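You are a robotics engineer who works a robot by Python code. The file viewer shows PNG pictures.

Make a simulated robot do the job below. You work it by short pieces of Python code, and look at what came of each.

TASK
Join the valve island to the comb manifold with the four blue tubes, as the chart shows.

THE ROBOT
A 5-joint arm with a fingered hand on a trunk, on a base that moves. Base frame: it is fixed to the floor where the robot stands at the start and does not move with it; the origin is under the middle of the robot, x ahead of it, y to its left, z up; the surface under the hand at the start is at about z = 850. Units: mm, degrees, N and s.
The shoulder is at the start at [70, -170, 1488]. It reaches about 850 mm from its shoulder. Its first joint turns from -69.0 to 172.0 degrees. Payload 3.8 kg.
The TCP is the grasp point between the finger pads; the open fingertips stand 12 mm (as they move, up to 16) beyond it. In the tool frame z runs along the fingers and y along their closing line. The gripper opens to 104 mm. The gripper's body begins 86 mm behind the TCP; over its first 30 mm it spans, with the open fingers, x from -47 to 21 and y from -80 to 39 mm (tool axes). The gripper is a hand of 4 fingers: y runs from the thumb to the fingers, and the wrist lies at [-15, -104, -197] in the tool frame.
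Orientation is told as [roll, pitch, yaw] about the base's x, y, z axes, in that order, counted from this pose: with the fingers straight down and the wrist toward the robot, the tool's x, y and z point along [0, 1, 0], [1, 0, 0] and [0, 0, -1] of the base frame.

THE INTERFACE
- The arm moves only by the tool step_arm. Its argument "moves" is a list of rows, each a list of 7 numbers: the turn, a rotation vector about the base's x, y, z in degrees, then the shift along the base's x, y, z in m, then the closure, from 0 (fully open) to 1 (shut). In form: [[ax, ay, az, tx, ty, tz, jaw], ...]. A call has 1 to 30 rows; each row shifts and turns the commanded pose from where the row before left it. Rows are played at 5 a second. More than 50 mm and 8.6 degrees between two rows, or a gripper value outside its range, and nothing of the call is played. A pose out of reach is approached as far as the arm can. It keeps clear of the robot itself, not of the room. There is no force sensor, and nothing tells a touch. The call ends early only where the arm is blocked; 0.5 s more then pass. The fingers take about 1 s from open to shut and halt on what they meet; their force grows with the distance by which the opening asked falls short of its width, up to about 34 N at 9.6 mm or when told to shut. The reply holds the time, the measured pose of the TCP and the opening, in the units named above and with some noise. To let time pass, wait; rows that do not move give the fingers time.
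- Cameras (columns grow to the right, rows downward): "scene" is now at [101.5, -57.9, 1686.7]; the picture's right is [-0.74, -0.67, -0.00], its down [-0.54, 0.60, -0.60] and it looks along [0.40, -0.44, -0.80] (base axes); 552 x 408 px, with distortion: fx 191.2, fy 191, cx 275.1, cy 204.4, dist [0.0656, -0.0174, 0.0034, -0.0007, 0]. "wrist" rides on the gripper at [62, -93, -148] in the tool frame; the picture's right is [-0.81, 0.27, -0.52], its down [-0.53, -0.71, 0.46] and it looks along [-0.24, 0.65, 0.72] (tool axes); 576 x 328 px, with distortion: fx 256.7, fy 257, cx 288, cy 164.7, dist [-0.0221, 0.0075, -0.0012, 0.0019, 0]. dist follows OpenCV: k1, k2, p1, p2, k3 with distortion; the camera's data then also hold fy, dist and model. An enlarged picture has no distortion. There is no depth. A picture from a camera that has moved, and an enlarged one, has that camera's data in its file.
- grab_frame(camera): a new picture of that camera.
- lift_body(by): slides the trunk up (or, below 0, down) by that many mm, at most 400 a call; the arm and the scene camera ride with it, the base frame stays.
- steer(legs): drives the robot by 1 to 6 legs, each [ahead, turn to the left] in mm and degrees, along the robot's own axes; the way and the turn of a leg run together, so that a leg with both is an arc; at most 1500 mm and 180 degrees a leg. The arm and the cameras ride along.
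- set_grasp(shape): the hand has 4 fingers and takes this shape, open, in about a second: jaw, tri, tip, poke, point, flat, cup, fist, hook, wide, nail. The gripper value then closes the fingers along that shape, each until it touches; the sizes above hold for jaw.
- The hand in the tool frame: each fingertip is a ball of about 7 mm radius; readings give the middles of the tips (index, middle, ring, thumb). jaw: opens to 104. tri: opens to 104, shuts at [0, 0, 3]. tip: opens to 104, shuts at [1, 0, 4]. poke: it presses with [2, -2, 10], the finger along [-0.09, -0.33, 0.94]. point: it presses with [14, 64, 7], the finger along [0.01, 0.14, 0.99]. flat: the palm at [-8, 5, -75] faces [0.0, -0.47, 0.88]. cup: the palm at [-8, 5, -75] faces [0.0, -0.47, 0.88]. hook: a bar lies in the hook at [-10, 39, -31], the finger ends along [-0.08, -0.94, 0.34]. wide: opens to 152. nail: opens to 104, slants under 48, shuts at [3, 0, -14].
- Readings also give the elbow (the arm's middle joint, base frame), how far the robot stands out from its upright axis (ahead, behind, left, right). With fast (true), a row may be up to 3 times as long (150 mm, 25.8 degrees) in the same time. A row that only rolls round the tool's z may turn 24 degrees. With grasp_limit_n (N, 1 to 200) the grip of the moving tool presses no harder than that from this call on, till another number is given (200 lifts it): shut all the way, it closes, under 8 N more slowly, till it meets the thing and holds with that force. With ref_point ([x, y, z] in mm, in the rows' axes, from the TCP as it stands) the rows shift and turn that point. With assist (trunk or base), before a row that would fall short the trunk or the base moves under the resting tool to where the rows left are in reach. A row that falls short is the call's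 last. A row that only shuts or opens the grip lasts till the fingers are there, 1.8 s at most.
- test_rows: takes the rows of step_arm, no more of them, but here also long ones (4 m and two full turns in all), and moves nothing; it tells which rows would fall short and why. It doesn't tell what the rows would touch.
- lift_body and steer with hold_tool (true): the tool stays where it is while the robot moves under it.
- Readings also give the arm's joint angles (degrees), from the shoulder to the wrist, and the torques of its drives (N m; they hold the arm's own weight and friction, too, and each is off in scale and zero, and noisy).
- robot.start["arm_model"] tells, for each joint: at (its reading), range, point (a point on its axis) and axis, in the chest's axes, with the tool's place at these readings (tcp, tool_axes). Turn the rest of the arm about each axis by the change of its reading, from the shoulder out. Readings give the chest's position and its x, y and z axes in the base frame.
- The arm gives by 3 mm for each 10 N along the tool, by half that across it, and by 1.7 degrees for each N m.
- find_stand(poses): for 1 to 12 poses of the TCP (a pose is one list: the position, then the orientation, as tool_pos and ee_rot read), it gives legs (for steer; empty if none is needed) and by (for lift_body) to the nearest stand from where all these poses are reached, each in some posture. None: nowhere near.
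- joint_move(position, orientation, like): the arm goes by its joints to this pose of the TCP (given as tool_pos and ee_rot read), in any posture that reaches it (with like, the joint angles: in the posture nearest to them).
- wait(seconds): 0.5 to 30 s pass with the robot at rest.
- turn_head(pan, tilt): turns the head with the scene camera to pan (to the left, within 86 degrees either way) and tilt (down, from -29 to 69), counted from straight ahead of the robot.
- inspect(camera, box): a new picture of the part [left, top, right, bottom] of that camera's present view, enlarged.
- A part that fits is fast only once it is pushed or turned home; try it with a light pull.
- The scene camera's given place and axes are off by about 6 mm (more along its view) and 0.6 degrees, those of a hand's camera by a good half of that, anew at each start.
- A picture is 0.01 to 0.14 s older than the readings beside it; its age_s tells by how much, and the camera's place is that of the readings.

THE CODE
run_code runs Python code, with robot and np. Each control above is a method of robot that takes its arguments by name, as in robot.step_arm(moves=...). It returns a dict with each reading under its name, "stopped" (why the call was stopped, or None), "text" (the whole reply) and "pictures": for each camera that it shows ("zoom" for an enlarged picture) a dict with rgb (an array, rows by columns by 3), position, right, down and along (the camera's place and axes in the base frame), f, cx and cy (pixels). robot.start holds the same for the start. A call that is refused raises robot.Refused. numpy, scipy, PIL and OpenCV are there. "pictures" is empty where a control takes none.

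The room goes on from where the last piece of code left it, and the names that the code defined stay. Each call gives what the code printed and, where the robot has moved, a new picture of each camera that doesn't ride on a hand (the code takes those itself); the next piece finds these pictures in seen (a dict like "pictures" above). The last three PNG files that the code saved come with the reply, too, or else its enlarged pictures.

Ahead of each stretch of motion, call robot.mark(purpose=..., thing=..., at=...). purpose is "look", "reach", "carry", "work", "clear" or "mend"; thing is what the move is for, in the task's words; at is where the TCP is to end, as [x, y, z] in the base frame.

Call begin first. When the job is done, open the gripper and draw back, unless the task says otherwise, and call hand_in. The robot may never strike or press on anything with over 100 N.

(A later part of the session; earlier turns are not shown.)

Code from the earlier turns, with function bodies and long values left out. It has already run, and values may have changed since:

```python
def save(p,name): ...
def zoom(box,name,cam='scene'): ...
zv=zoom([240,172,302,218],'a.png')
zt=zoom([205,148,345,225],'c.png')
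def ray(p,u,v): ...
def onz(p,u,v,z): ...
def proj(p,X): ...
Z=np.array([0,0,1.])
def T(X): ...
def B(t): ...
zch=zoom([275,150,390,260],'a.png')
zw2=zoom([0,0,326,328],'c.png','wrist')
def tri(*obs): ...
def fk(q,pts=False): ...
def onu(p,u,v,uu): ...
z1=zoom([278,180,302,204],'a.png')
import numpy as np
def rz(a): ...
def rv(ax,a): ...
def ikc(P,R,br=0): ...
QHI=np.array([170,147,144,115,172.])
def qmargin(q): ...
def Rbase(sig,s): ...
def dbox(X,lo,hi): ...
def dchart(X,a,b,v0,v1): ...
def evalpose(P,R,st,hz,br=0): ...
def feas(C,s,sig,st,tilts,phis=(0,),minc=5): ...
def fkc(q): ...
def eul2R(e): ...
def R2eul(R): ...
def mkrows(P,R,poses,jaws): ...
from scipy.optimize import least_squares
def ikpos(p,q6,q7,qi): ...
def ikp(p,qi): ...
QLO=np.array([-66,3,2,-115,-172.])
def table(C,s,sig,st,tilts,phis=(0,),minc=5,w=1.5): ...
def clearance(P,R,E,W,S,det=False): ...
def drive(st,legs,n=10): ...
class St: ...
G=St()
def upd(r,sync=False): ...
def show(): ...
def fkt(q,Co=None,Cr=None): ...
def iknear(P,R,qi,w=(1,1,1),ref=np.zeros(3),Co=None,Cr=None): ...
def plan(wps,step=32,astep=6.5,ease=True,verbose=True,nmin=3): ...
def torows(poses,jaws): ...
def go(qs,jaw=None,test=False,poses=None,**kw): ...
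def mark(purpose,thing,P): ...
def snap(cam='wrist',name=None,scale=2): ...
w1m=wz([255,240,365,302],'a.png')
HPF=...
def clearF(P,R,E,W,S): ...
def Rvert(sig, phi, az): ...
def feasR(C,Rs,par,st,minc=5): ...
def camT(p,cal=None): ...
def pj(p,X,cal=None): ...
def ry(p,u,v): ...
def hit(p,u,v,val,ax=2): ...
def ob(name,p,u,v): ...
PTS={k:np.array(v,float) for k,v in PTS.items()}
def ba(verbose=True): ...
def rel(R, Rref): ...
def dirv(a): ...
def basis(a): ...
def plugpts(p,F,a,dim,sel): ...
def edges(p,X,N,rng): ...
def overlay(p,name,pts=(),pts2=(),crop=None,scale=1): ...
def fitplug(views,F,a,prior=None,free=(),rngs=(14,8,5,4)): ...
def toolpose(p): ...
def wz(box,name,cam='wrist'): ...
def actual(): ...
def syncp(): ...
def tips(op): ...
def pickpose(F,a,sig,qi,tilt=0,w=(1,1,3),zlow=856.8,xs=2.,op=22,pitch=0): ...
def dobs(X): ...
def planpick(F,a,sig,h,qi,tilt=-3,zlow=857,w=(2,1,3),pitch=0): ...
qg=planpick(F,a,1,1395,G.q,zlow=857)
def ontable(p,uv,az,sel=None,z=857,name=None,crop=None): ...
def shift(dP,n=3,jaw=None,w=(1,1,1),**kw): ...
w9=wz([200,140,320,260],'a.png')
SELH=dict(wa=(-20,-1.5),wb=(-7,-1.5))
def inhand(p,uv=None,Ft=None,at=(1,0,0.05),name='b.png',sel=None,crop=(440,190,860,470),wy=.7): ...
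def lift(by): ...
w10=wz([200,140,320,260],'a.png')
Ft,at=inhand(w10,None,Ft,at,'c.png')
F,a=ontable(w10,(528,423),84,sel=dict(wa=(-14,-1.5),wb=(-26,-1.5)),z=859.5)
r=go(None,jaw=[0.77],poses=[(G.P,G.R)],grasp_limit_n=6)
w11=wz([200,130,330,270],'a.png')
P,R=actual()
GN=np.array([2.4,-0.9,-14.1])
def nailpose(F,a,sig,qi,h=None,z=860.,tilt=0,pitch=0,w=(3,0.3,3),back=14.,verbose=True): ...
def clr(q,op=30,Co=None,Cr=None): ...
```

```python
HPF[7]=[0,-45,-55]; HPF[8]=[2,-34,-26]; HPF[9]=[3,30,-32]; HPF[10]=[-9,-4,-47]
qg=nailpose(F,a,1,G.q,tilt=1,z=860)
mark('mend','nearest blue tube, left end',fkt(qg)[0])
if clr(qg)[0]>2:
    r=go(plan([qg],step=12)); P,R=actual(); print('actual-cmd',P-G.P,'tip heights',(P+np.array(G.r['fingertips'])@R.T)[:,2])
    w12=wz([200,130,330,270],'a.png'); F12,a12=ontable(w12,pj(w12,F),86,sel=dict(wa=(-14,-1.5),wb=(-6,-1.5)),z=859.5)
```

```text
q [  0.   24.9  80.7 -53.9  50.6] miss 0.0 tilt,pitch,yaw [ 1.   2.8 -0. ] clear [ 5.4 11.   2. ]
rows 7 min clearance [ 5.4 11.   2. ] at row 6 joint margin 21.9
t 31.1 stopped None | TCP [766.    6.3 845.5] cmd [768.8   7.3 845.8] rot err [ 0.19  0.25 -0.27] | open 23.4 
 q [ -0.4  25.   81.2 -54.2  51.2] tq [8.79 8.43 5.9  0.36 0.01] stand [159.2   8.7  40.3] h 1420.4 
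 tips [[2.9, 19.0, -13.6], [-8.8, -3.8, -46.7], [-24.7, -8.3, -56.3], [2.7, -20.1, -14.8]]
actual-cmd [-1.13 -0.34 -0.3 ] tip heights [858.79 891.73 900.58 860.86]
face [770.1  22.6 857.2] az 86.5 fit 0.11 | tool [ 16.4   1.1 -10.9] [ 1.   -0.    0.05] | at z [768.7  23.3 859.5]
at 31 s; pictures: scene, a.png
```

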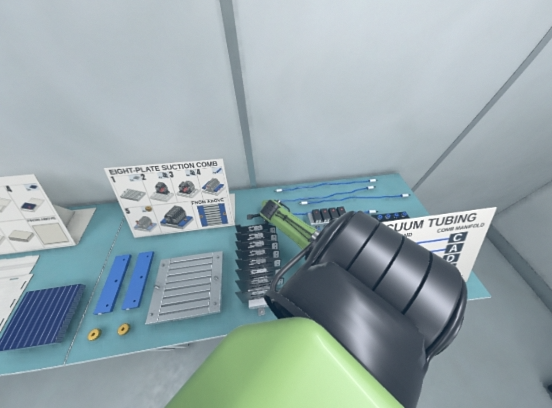

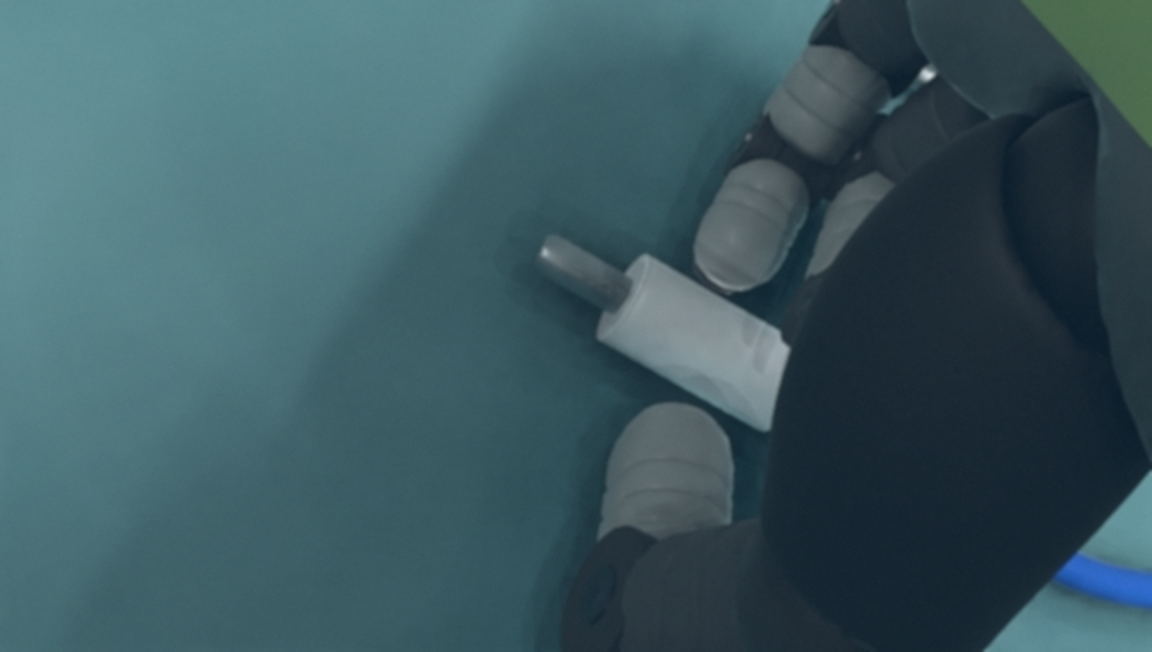

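```python
def lag():
    P,R=actual(); print('actual-cmd',(P-G.P).round(2),'tip heights',(P+np.array(G.r['fingertips'])@R.T)[[0,3],2].round(1)); return P,R
r=shift([1.0,0,-2.5],2); lag()
```

```text
t 32.0 stopped None | TCP [768.9   5.9 844.8] cmd [769.8   7.3 843.3] rot err [ 0.15  0.02 -0.39] | open 23.4 
 q [  0.   24.9  80.2 -53.5  51.1] tq [8.7  9.07 5.62 0.32 0.  ] stand [159.2   8.6  40.3] h 1420.4 
 tips [[2.9, 19.0, -13.6], [-8.8, -3.8, -46.7], [-24.7, -8.3, -56.3], [2.7, -20.1, -14.8]]
actual-cmd [-0.15 -1.75  0.59] tip heights [857.2 859.2]
at 32 s; pictures: scene
```

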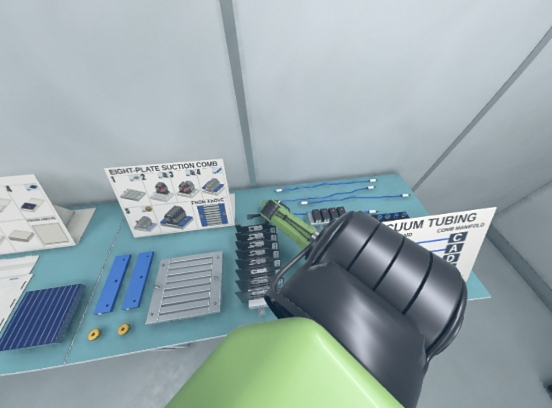

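```python
r=shift([0,0.5,-2.0],1); lag()
```

```text
t 32.7 stopped None | TCP [769.7   7.1 842.6] cmd [769.8   7.8 841.3] rot err [ 0.28  0.03 -0.44] | open 24.2 
 q [  0.2  24.8  79.8 -53.1  51. ] tq [6.86 7.68 5.34 0.25 0.02] stand [159.3   7.3  40.3] h 1420.4 
 tips [[2.9, 19.0, -13.6], [-8.8, -3.8, -46.7], [-24.7, -8.3, -56.3], [2.7, -20.1, -14.8]]
actual-cmd [-0.17 -0.35  1.76] tip heights [856.4 858.4]
at 33 s; pictures: scene
```

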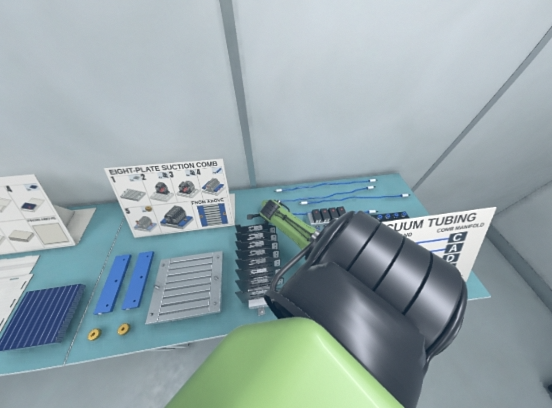

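```python
r=go(None,jaw=[1.0,1.0],poses=[(G.P,G.R)]*2,grasp_limit_n=6); lag()
w13=wz([200,130,330,270],'a.png')
```

```text
t 34.4 stopped None | TCP [769.1   6.4 842.7] cmd [769.8   7.8 841.3] rot err [ 0.28  0.03 -0.44] | open 10.8 
 q [  0.2  24.8  79.8 -53.1  50.9] tq [ 6.16  7.97  5.07  0.05 -0.02] stand [159.5   7.9  40.3] h 1420.4 
 tips [[3.0, 10.9, -14.1], [-8.9, -3.4, -54.8], [-25.1, -6.0, -63.2], [2.6, -13.1, -16.6]]
actual-cmd [ 1.06 -0.17  1.6 ] tip heights [856.9 859.9]
at 34 s; pictures: scene, a.png
```

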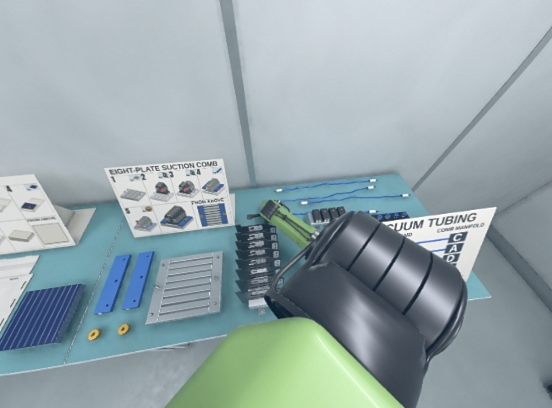

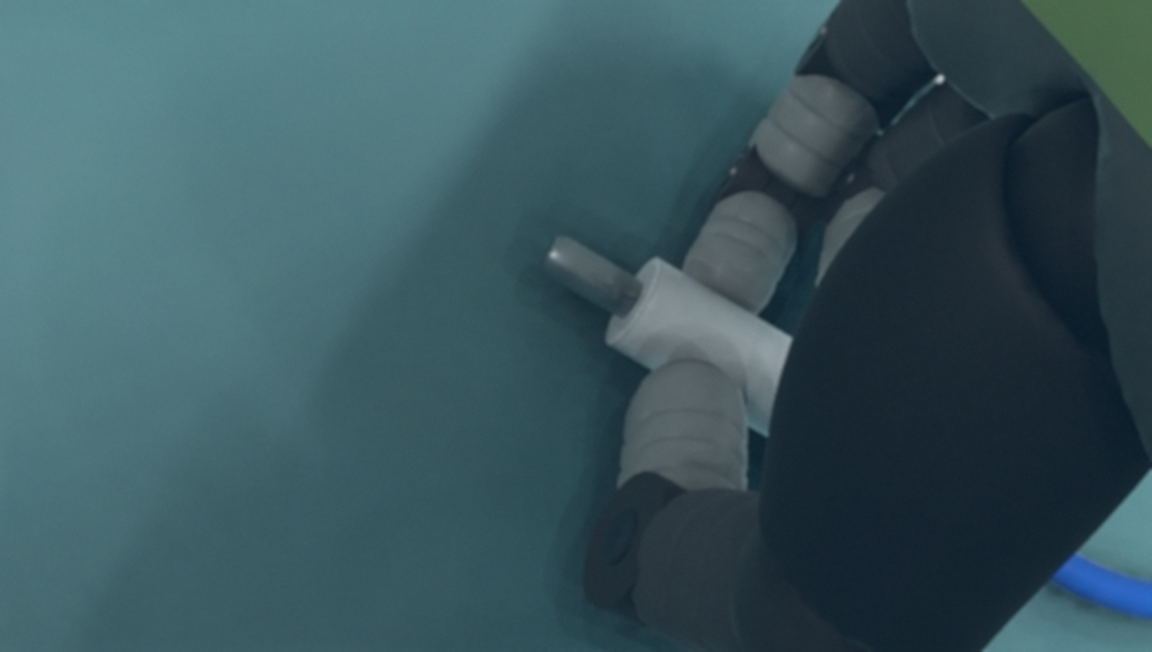

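```python
SELH=dict(wa=(-20,-1.5),wb=(-6,-1.5))
Ft,at=inhand(w13,(633,301),crop=(500,180,880,440))
mark('carry','nearest blue tube, left end',(610,-311,885))
r=shift([0,-2,24],4); lag()
w14=wz([200,130,330,270],'a.png'); Ft,at=inhand(w14,None,Ft,at,'c.png',crop=(500,180,880,440))
```

```text
in hand: face [ 15.95  -1.2  -14.71] axis [1.0, -0.007, 0.019] tip [ 29.45  -1.3  -14.46] mid [  0.   -1.1 -15. ] fit 0.13 | world [771.   22.8 858.4] [0.057, 0.998, 0.035]
t 35.6 stopped None | TCP [769.1   3.9 863.3] cmd [769.8   5.8 865.3] rot err [ 0.03  0.08 -0.22] | open 8.7 
 q [ -1.1  26.2  85.1 -57.4  51.8] tq [8.97 9.42 5.96 0.28 0.01] stand [159.7   7.5  40.3] h 1420.3 
 tips [[3.8, 10.9, -12.5], [-9.2, -2.9, -58.1], [-25.2, -5.4, -65.6], [2.6, -13.1, -16.6]]
actual-cmd [ 0.71 -2.95 -0.93] tip heights [876.9 881.1]
in hand: face [ 15.97  -1.43 -13.98] axis [1.0, -0.012, -0.002] tip [ 29.47  -1.59 -14.02] mid [  0.   -1.2 -13.9] fit 0.35 | world [770.3  18.3 879. ] [0.058, 0.997, 0.044]
at 36 s; pictures: scene, b.png, a.png, c.png
```

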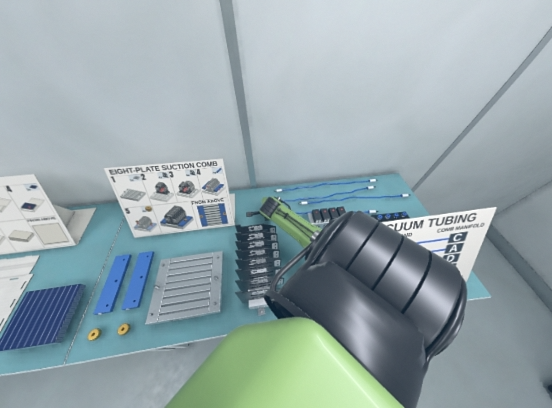

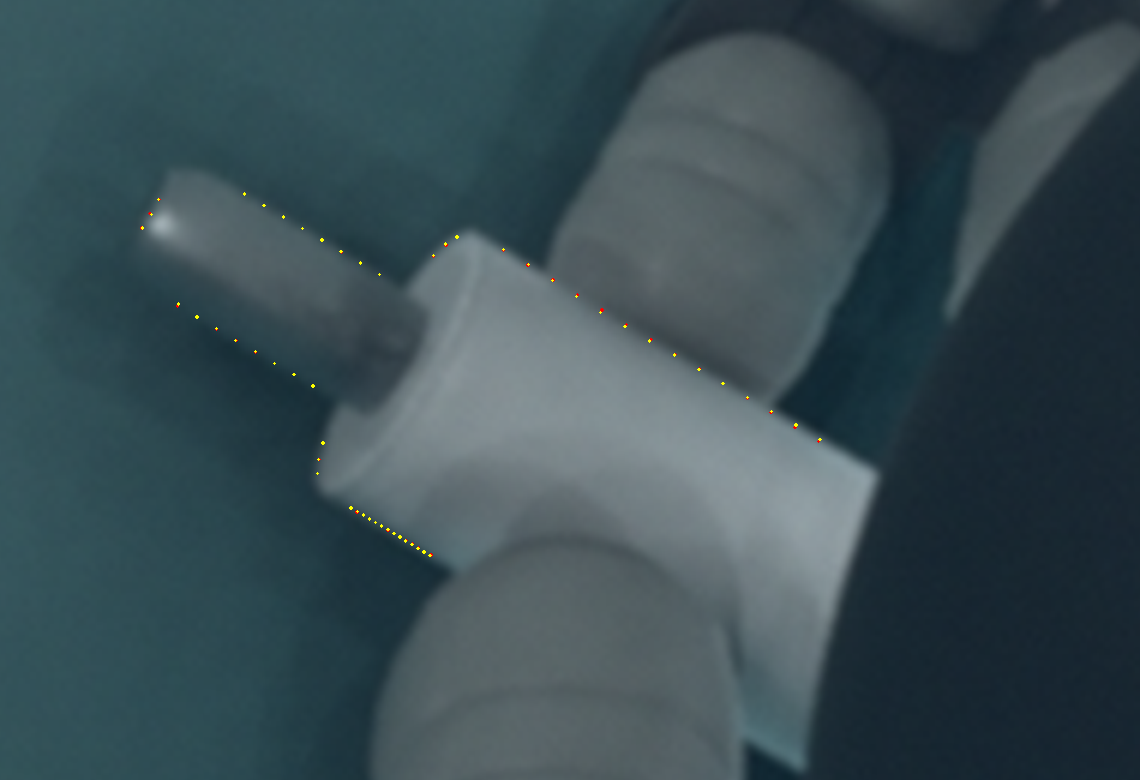

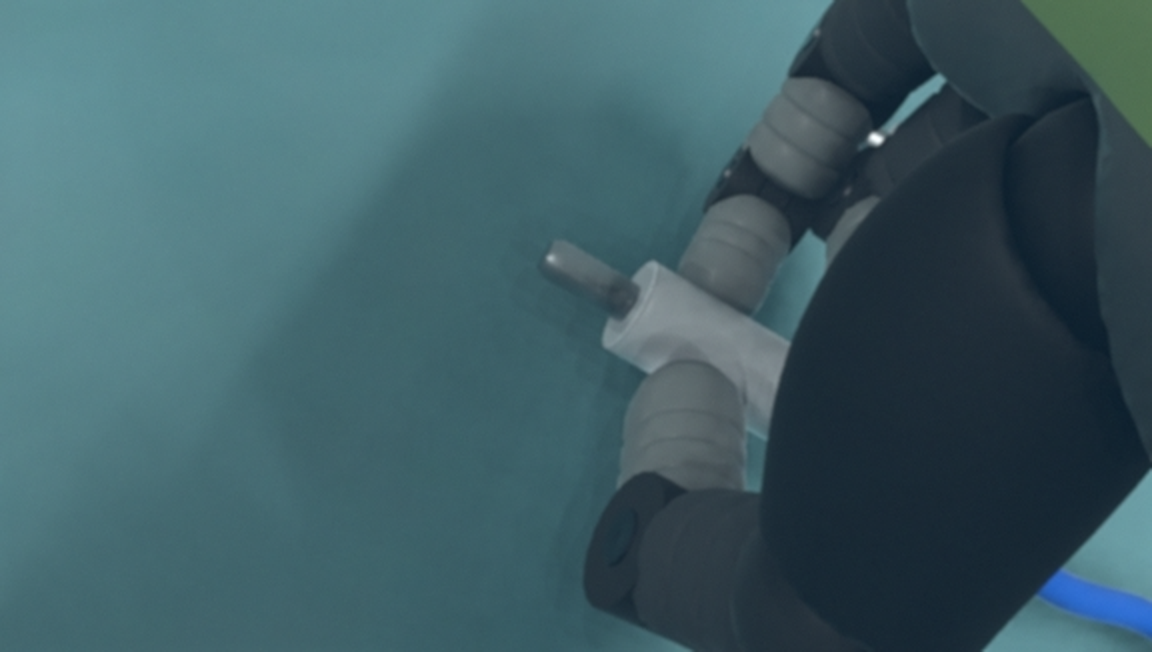

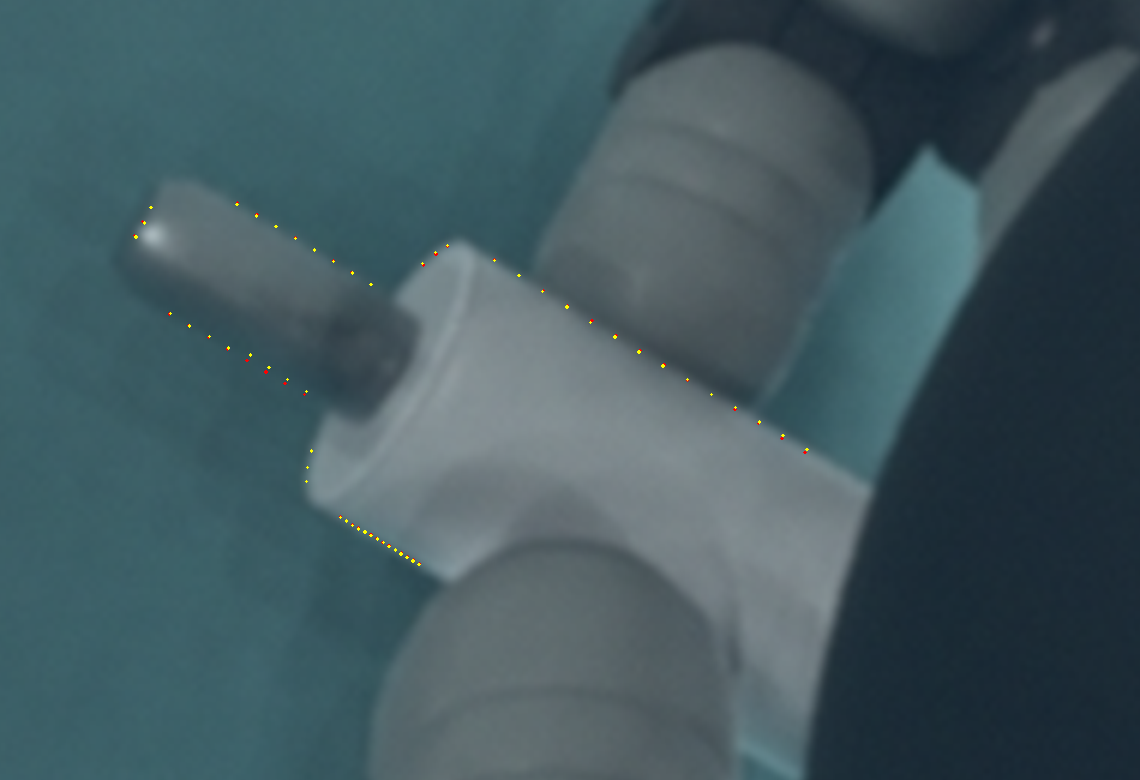

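```python
def plugpose(tip,adir,Ft,at,qi,h=None,roll=None,wr=0.02,verbose=True,Rref=None):
    """stem tip at 'tip', plug axis along adir; the turn about the axis is left to the arm"""
    Co=G.Co.copy()
    if h is not None: Co[2]=h
    tt=Ft+at*13.5; adir=np.array(adir,float); adir/=np.linalg.norm(adir)
    def f(q):
        p,r=fkt(q,Co)[:2]; return np.r_[(p+r@tt-tip),57.3*(r@at-adir),0.001*(q-qi)]
    s=least_squares(f,np.clip(qi,QLO+.1,QHI-.1),bounds=(QLO,QHI)); q=s.x
    if verbose: print('q',q.round(1),'miss',np.linalg.norm(s.fun[:6]).round(2),'rel',rel(fkt(q,Co)[1],Rbase(1,(1,0,0))).round(1),'clear',np.round(clr(q,16,Co),1))
    return q
r=shift([0,-8,16],2,grasp_limit_n=14); lag()
w15=wz([200,130,330,270],'a.png'); Ft,at=inhand(w15,None,Ft,at,'c.png',crop=(500,180,880,440))
P4=PTS['p4'].copy(); print(P4)
qi=np.array([-30,50,80,-30,130.])
for h in (1487,1450,1420):
    for d in ([-25,0,0],[13,0,0],[-25,-60,50],[-10,-70,90]): q=plugpose(P4+d,(1,0,0),Ft,at,qi,h=h)
```

```text
t 36.5 stopped None | TCP [767.9  -4.4 880.6] cmd [769.8  -2.2 881.3] rot err [-0.13  0.28  0.15] | open 8.1 
 q [ -2.6  27.9  89.3 -60.2  53. ] tq [ 7.39 10.09  6.07  0.24  0.02] stand [158.5   8.9  40.3] h 1419.8 
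 tips [[4.2, 9.9, -13.9], [-9.2, -2.9, -58.1], [-25.4, -3.8, -64.8], [1.6, -13.4, -15.4]]
actual-cmd [-2.08 -1.09 -0.69] tip heights [894.7 895.9]
in hand: face [ 15.9   -2.92 -14.85] axis [0.999, -0.047, -0.012] tip [ 29.39  -3.56 -15.02] mid [  0.   -2.2 -14.7] fit 0.37 | world [765.9  12.3 895.9] [0.026, 0.999, 0.041]
[ 644.29 -310.29  899.68]
q [-24.2  35.3  80.7 -93.4 136.9] miss 0.0 rel [-13.6  -0.    2.8] clear [12.7  8.   0. ]
q [-18.   36.2  73.9 -91.6 133.1] miss 0.0 rel [-13.6  -0.    2.8] clear [ 5.4 17.   5. ]
q [-30.3  41.8  84.  -99.6 139.4] miss 0.0 rel [-24.1   0.5   2.9] clear [-8.4  9.   0. ]
q [ -31.    45.7   87.2 -106.5  138.9] miss 0.0 rel [-29.8   0.8   3.1] clear [-2.1  9.   0. ]
q [ -26.5   37.8   88.2 -101.8  137.8] miss 0.0 rel [-17.5   0.2   2.8] clear [8.7 8.  0. ]
q [ -20.5   38.8   81.8 -100.   134. ] miss 0.0 rel [-17.4   0.2   2.8] clear [3.7 7.  0. ]
q [ -32.6   44.6   90.3 -107.7  140.3] miss 0.0 rel [-28.8   0.8   3.1] clear [-10.1   8.    0. ]
q [ -33.1   48.7   92.7 -114.1  139.5] miss 0.0 rel [-34.8   1.2   3.3] clear [-10.9   8.    0. ]
q [ -28.    39.9   93.6 -108.4  138.3] miss 0.0 rel [-20.8   0.3   2.9] clear [6.6 8.  0. ]
q [ -22.1   40.9   87.3 -106.5  134.4] miss 0.0 rel [-20.6   0.3   2.9] clear [-3.7  7.   0. ]
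q [ -34.2   47.    94.8 -114.   140.8] miss 0.0 rel [-32.7   1.    3.2] clear [-17.6   8.    0. ]
q [ -39.8   53.   100.  -115.   143.8] miss 6.04 rel [-36.8   4.2  -0.2] clear [-12.1   9.    0. ]
at 36 s; pictures: scene, a.png, c.png
```

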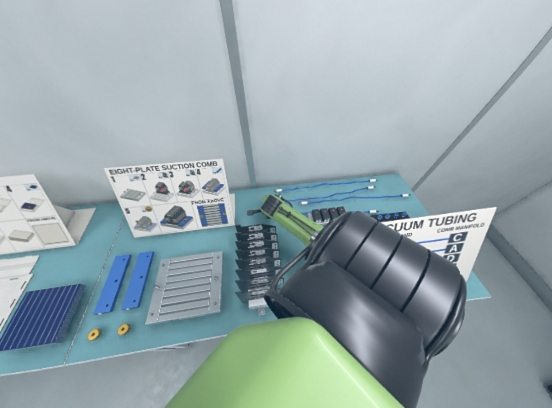

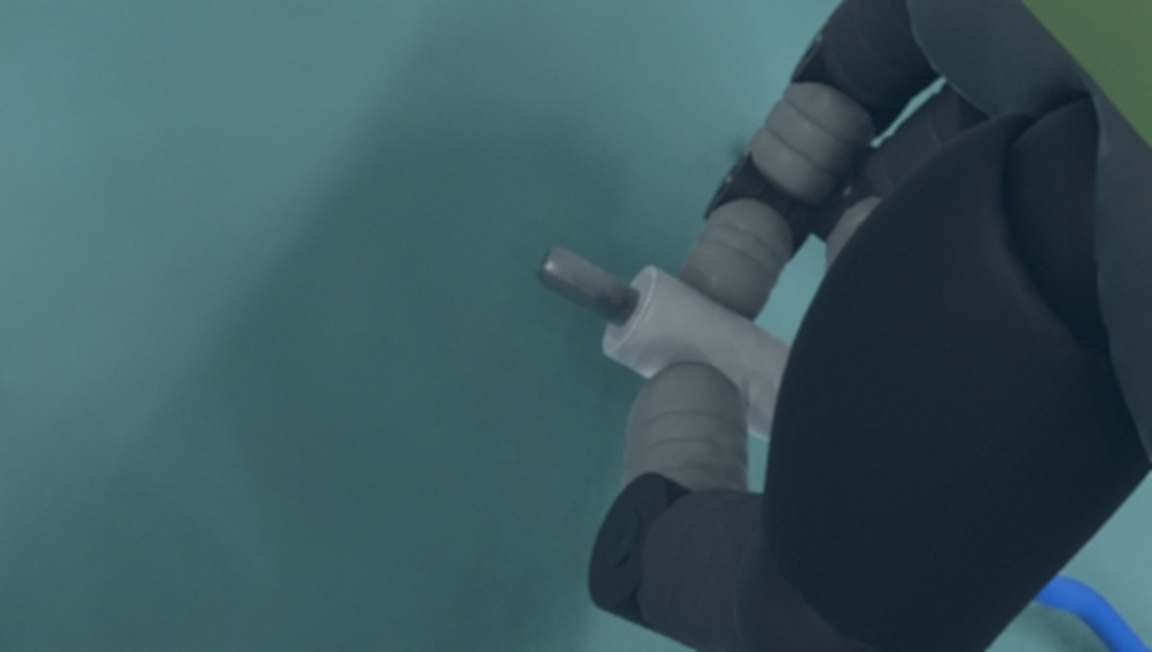

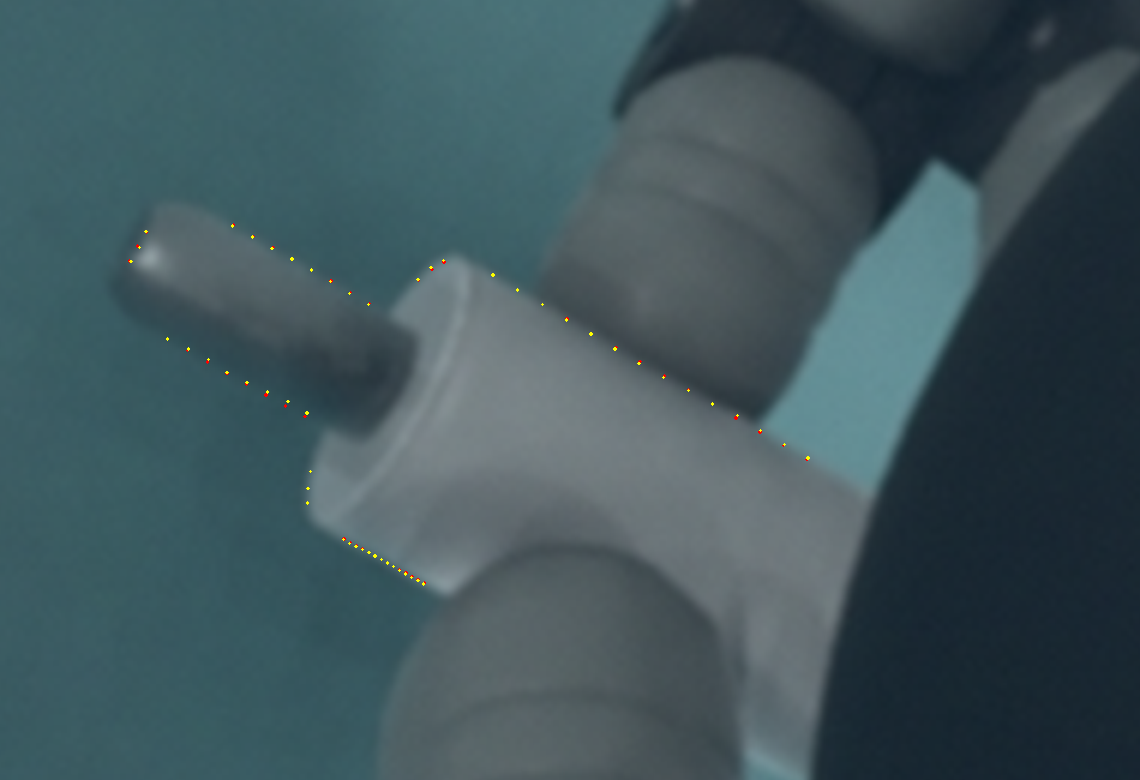

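```python
r=lift(67)
for p,uv in ((zch,(243,304)),(zw2,(1075,163)),(w1m,(470,362)),(zt,(672,443)),(zv,(893,343)),(z1,(556,385))): ob('chart',p,*uv)
PTS['chart']=np.array([535,-265,1116.])
ba(False); print({k:PTS[k].round(1) for k in ('chart','p1','p4','t4','t1')})
s16=wz([240,165,420,285],'a.png','scene')
w16=snap('wrist','b.png')
```

```text
t 37.8 stopped None | TCP [768.8  -3.6 945.4] cmd [770.2  -2.8 944.6] rot err [0.16 0.29 0.12] | open 8.0 
 q [ -2.5  27.8  89.  -60.   52.9] tq [ 7.57 10.21  6.45  0.26  0.  ] stand [158.2   9.3  40.3] h 1484.6 
 tips [[4.2, 9.9, -13.9], [-9.2, -2.9, -58.1], [-25.4, -3.8, -64.8], [1.6, -13.4, -15.4]]
{'wrist': array([ 1.73,  0.41,  0.35, -0.01, -0.1 , -0.17]), 'scene': array([ 2.74, -1.05,  5.62, -0.32, -0.28, -0.25])} [0.42 0.51 0.9  0.12 0.08 0.06 2.45 2.38 1.76 0.15 0.17 0.1 ] rms 0.6 max 2.2 115
{'chart': array([ 533.1, -266.8, 1116. ]), 'p1': array([ 644.3, -203.9,  898.1]), 'p4': array([ 644.7, -311.5,  898.1]), 't4': array([770.9,   8.8, 858.6]), 't1': array([914.3, -76.1, 858.5])}
at 38 s; pictures: scene, a.png, b.png
```

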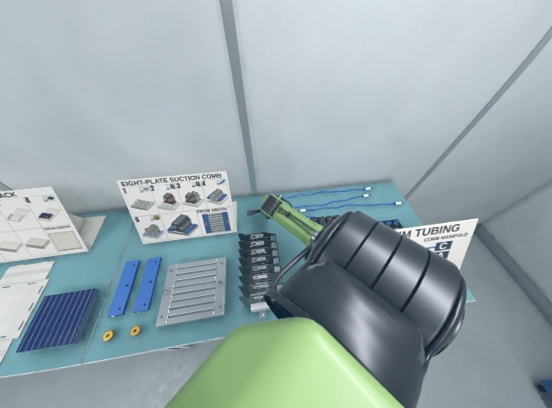

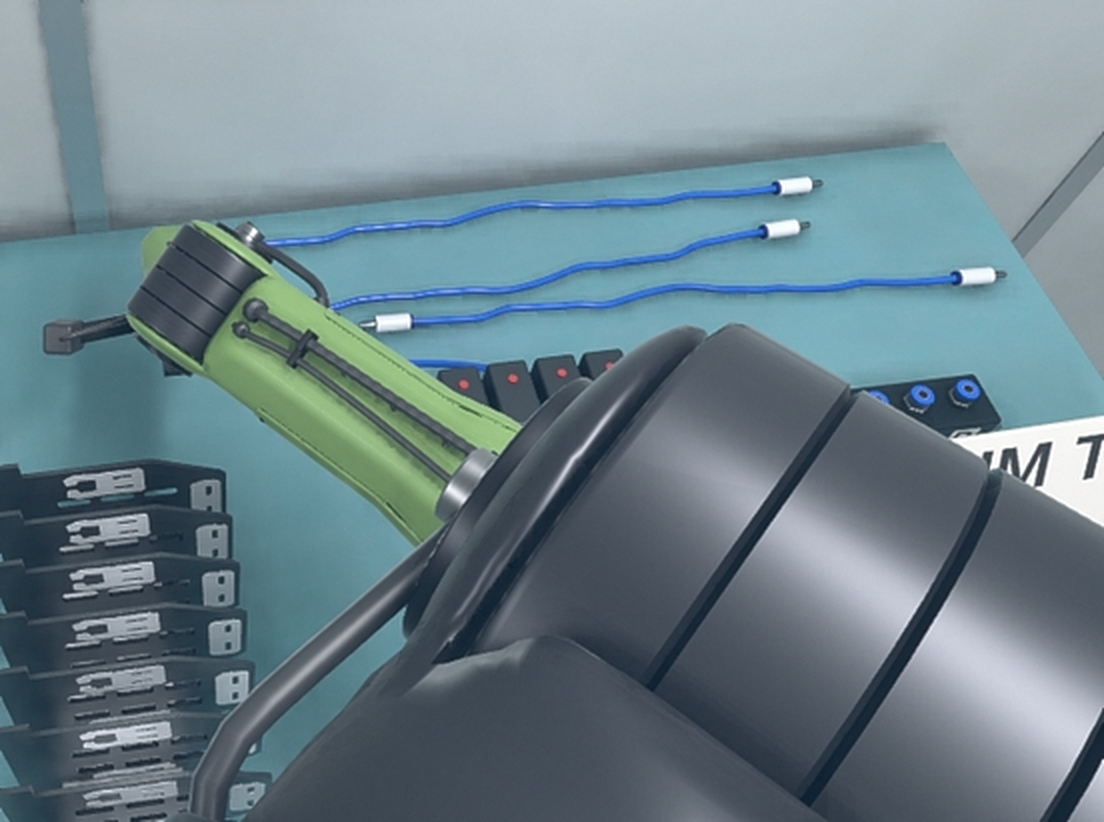

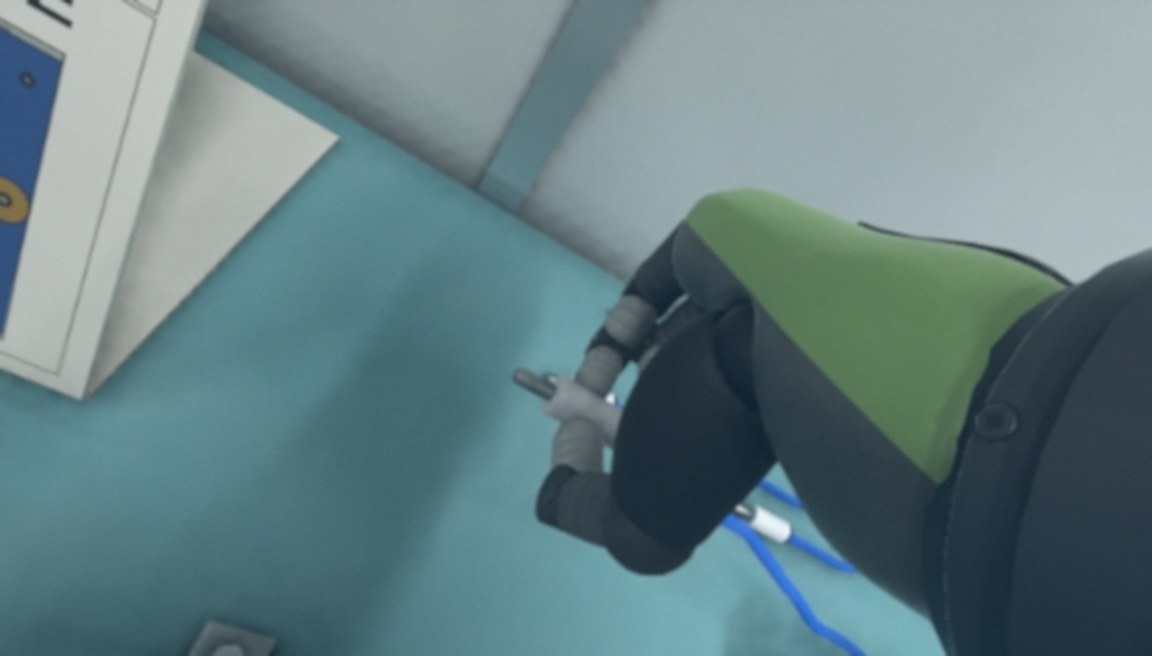

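```python
def dobs(X):
    rack=np.minimum(np.minimum(dbox(X,(395,-28,850),(643,0,985)),dbox(X,(395,0,850),(643,100,1005))),dbox(X,(395,100,850),(643,126,1019)))
    return np.stack([dchart(X,(381,850),(536,1116),-703,-266), dchart(X,(740,850),(890,1118),148,575), rack,
        956-X[...,0], dbox(X,(330,-758,810),(952,2000,850)), dbox(X,(659,-343,850),(719,-173,948)), dbox(X,(648,-615,850),(690,-457,885)),
        dbox(X,(660,-603,850),(683,-475,900)), dbox(X,(400,-500,850),(575,-474,1000))],-1)
def wp(C,az,qi,el=0,sig=1,verbose=True):
    a=dirv(az)*np.cos(np.radians(el))+Z*np.sin(np.radians(el))
    q,e=iknear(np.array(C,float),Rbase(sig,a),qi,w=(0.3,1,1),ref=GN)
    if verbose: print(C,az,'q',q.round(0),'miss',round(e,1),'rel',rel(fkt(q)[1],Rbase(sig,a)).round(0),'clear',np.round(clr(q,16),0))
    return q
q1_=wp((765,-120,1020),75,G.q)
q2_=wp((735,-270,1060),45,q1_)
for c,az,el in [((680,-360,1040),20,0),((680,-360,1040),20,-15),((640,-350,1000),10,0),((640,-350,1000),10,-15),((610,-335,950),3,0),((610,-335,950),3,-10),((600,-320,915),0,0)]: wp(c,az,q2_,el)
```

```text
(765, -120, 1020) 75 q [-20.  48. 103. -65.  80.] miss 0.0 rel [-8. -0.  0.] clear [77.  7.  0.]
(735, -270, 1060) 45 q [-41.  67. 108. -83. 125.] miss 0.0 rel [-20.   0.  -0.] clear [95. 10.  0.]
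(680, -360, 1040) 20 q [-40.  59.  99. -97. 134.] miss 0.0 rel [-28.   0.  -0.] clear [46. 10.  0.]
(680, -360, 1040) 20 q [ -32.   56.   94. -103.  114.] miss 0.0 rel [-29.  -0.   0.] clear [53.  8.  0.]
(640, -350, 1000) 10 q [ -35.   50.   96. -100.  135.] miss 0.0 rel [-24.   1.  -0.] clear [23.  9.  0.]
(640, -350, 1000) 10 q [ -27.   48.   90. -107.  116.] miss 0.0 rel [-26.   0.   0.] clear [24.  8.  0.]
(610, -335, 950) 3 q [-31.  42.  90. -98. 136.] miss 0.0 rel [-19.   1.  -0.] clear [11.  8.  0.]
(610, -335, 950) 3 q [ -25.   41.   85. -103.  124.] miss 0.0 rel [-21.   0.  -0.] clear [7. 8. 0.]
(600, -320, 915) 0 q [-27.  38.  85. -94. 136.] miss 0.0 rel [-15.   1.  -0.] clear [10.  8.  0.]
at 38 s; pictures: none, as the robot has not moved
```

```python
q2_=wp((725,-290,1050),40,q1_)
r=go(plan([q1_,q2_],step=28,astep=6))
w17=snap('wrist','a.png'); s17=wz([270,165,420,265],'b.png','scene')
```

```text
(725, -290, 1050) 40 q [-41.  64. 105. -85. 127.] miss 0.0 rel [-21.   0.  -0.] clear [82. 10.  0.]
rows 14 min clearance [61.4 19.   2. ] at row 0 joint margin 24.9
t 41.6 stopped None | TCP [ 725.9 -297.1 1038.3] cmd [ 727.  -296.  1037.1] rot err [ 0.28  0.07 -0.34] | open 7.9 
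 q [-41.4  64.5 105.8 -85.1 127.2] tq [ 1.17 12.2   1.59 -0.41 -0.01] stand [158.1   9.1  40.3] h 1484.6 
 tips [[4.2, 9.9, -13.9], [-9.2, -2.9, -58.1], [-25.4, -3.8, -64.8], [1.6, -13.4, -15.4]]
at 42 s; pictures: scene, a.png, b.png
```

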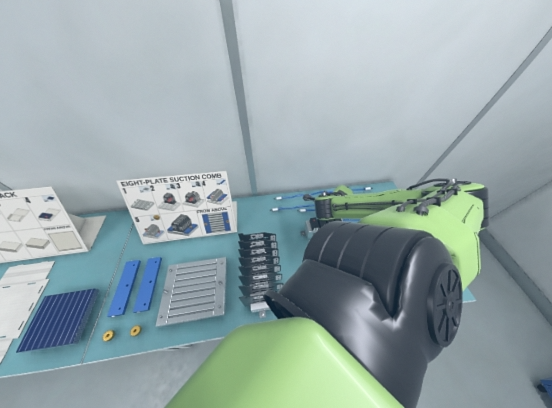

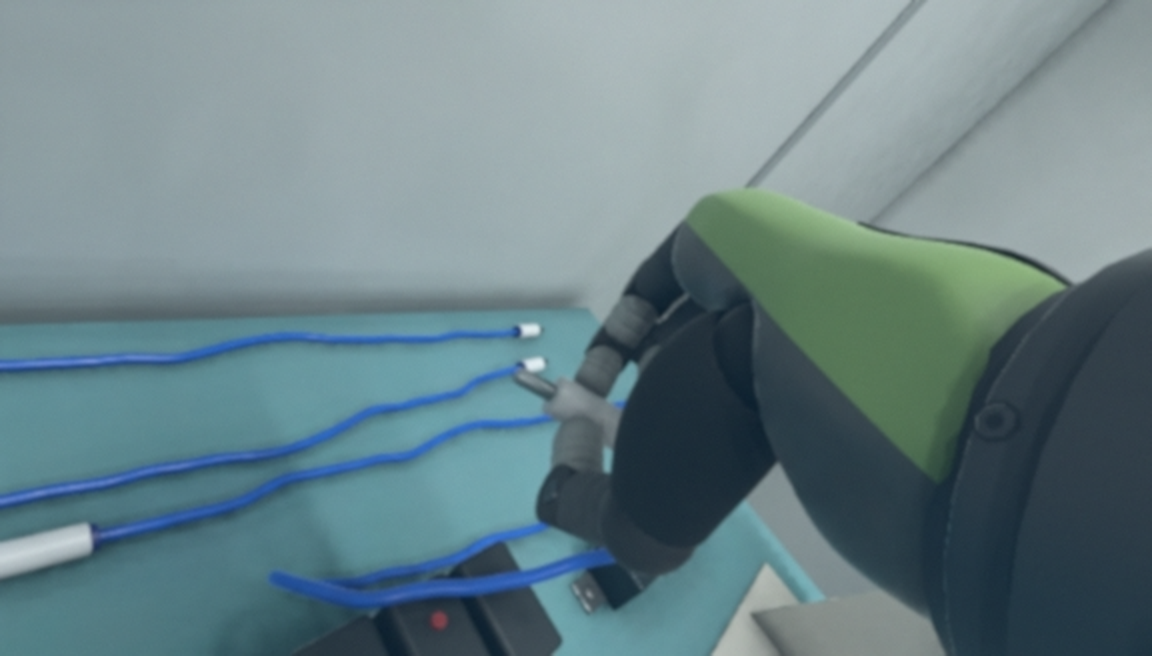

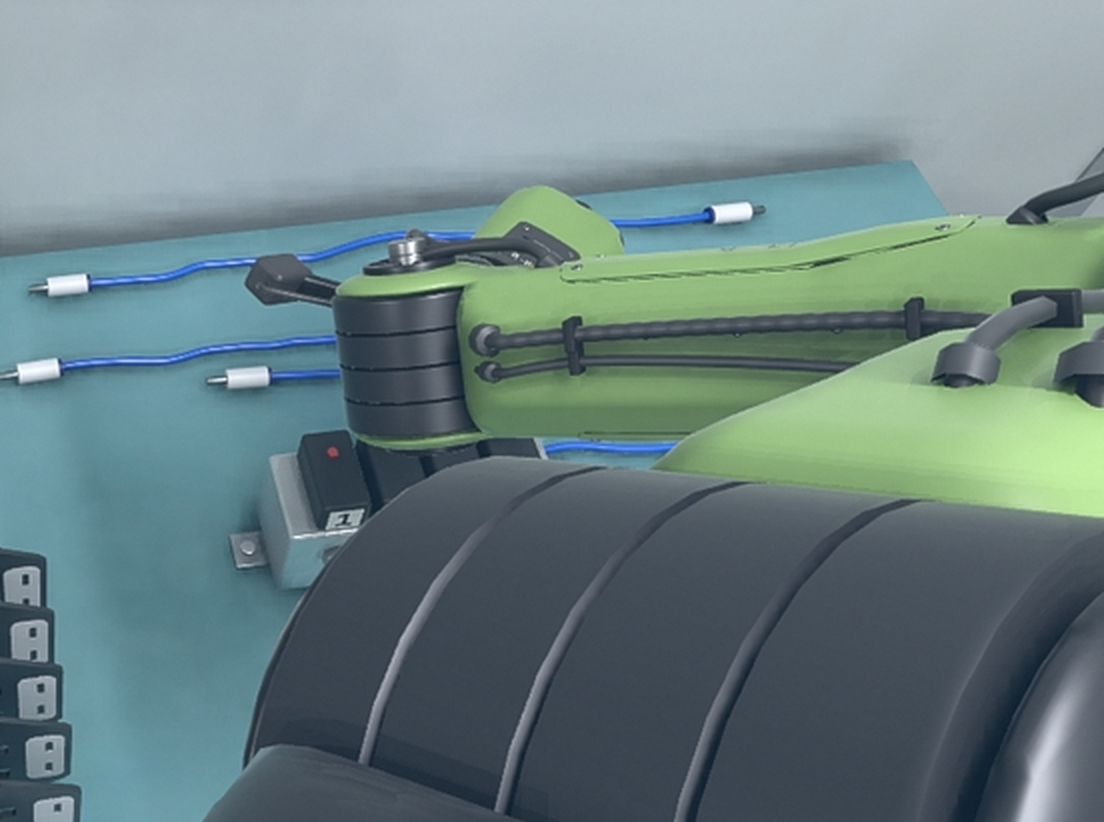

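```python
qa=wp((700,-425,1035),25,G.q)
qb=wp((645,-400,985),12,qa)
qc=wp((608,-335,945),3,qb)
pa=plan([qa,qb],step=24,astep=5)
r=go(pa)
w18=snap('wrist','a.png')
```

```text
(700, -425, 1035) 25 q [-48.  64.  90. -81. 139.] miss 0.0 rel [-30.   1.  -1.] clear [31. 10.  0.]
(645, -400, 985) 12 q [-38.  52.  88. -90. 136.] miss 0.0 rel [-25.   1.  -1.] clear [-4. 10.  0.]
(608, -335, 945) 3 q [-30.  42.  89. -97. 136.] miss 0.0 rel [-18.   1.  -0.] clear [11.  8.  0.]
rows 12 min clearance [-3.7 10.   0. ] at row 11 joint margin 18.1
t 45.2 stopped None | TCP [ 642.9 -408.3  973.3] cmd [ 644.3 -407.1  972.6] rot err [ 0.57  0.03 -0.19] | open 7.4 
 q [-38.4  51.3  87.7 -88.8 136.7] tq [-1.94 11.87  0.97 -0.38 -0.04] stand [158.7   9.   40.3] h 1489.9 
 tips [[4.2, 9.9, -13.9], [-9.2, -2.9, -58.1], [-25.4, -3.8, -64.8], [3.5, -13.4, -15.4]]
at 45 s; pictures: scene, a.png
```

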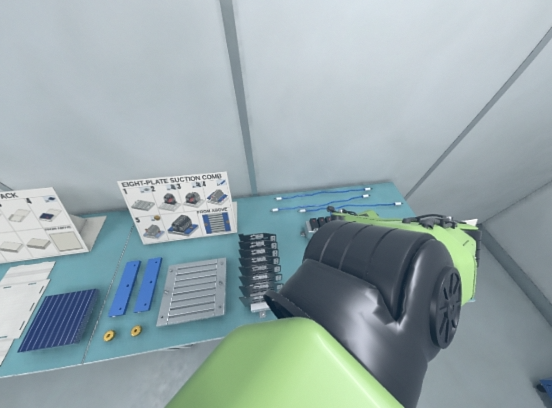

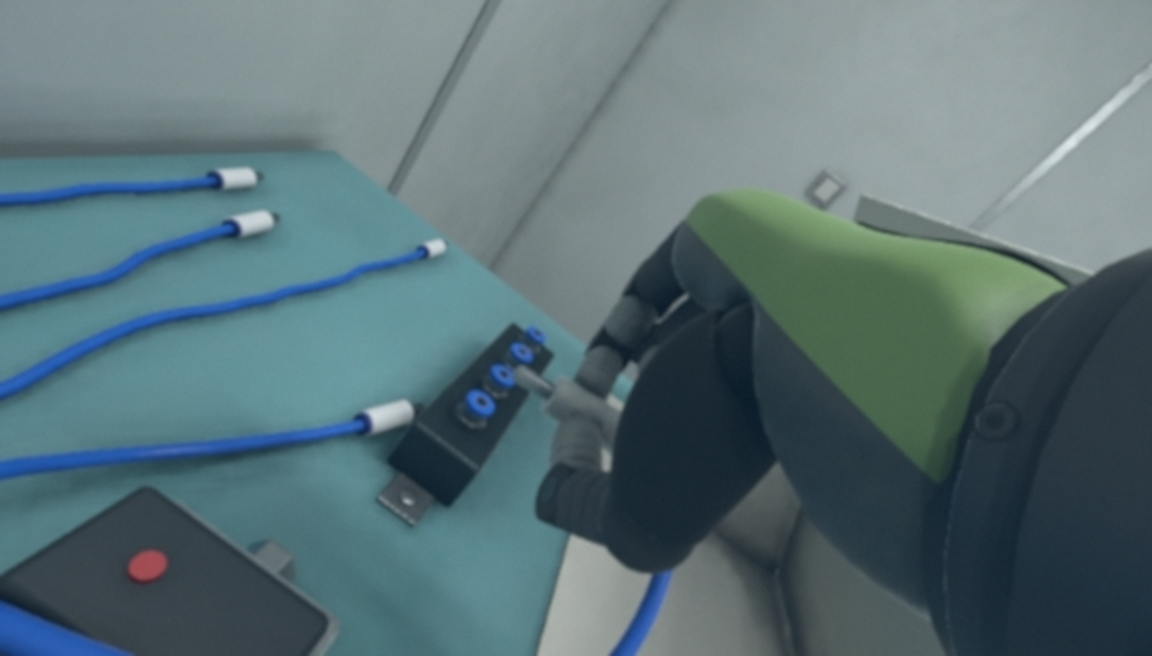

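```python
s18=wz([290,195,350,255],'a.png','scene')
w18m=wz([165,150,290,270],'b.png')
w18l=wz([0,164,400,328],'c.png')
print(np.round(clr(G.q,16),1))
```

```text
[-4.9 10.   0. ]
at 46 s; pictures: a.png, b.png, c.png
```

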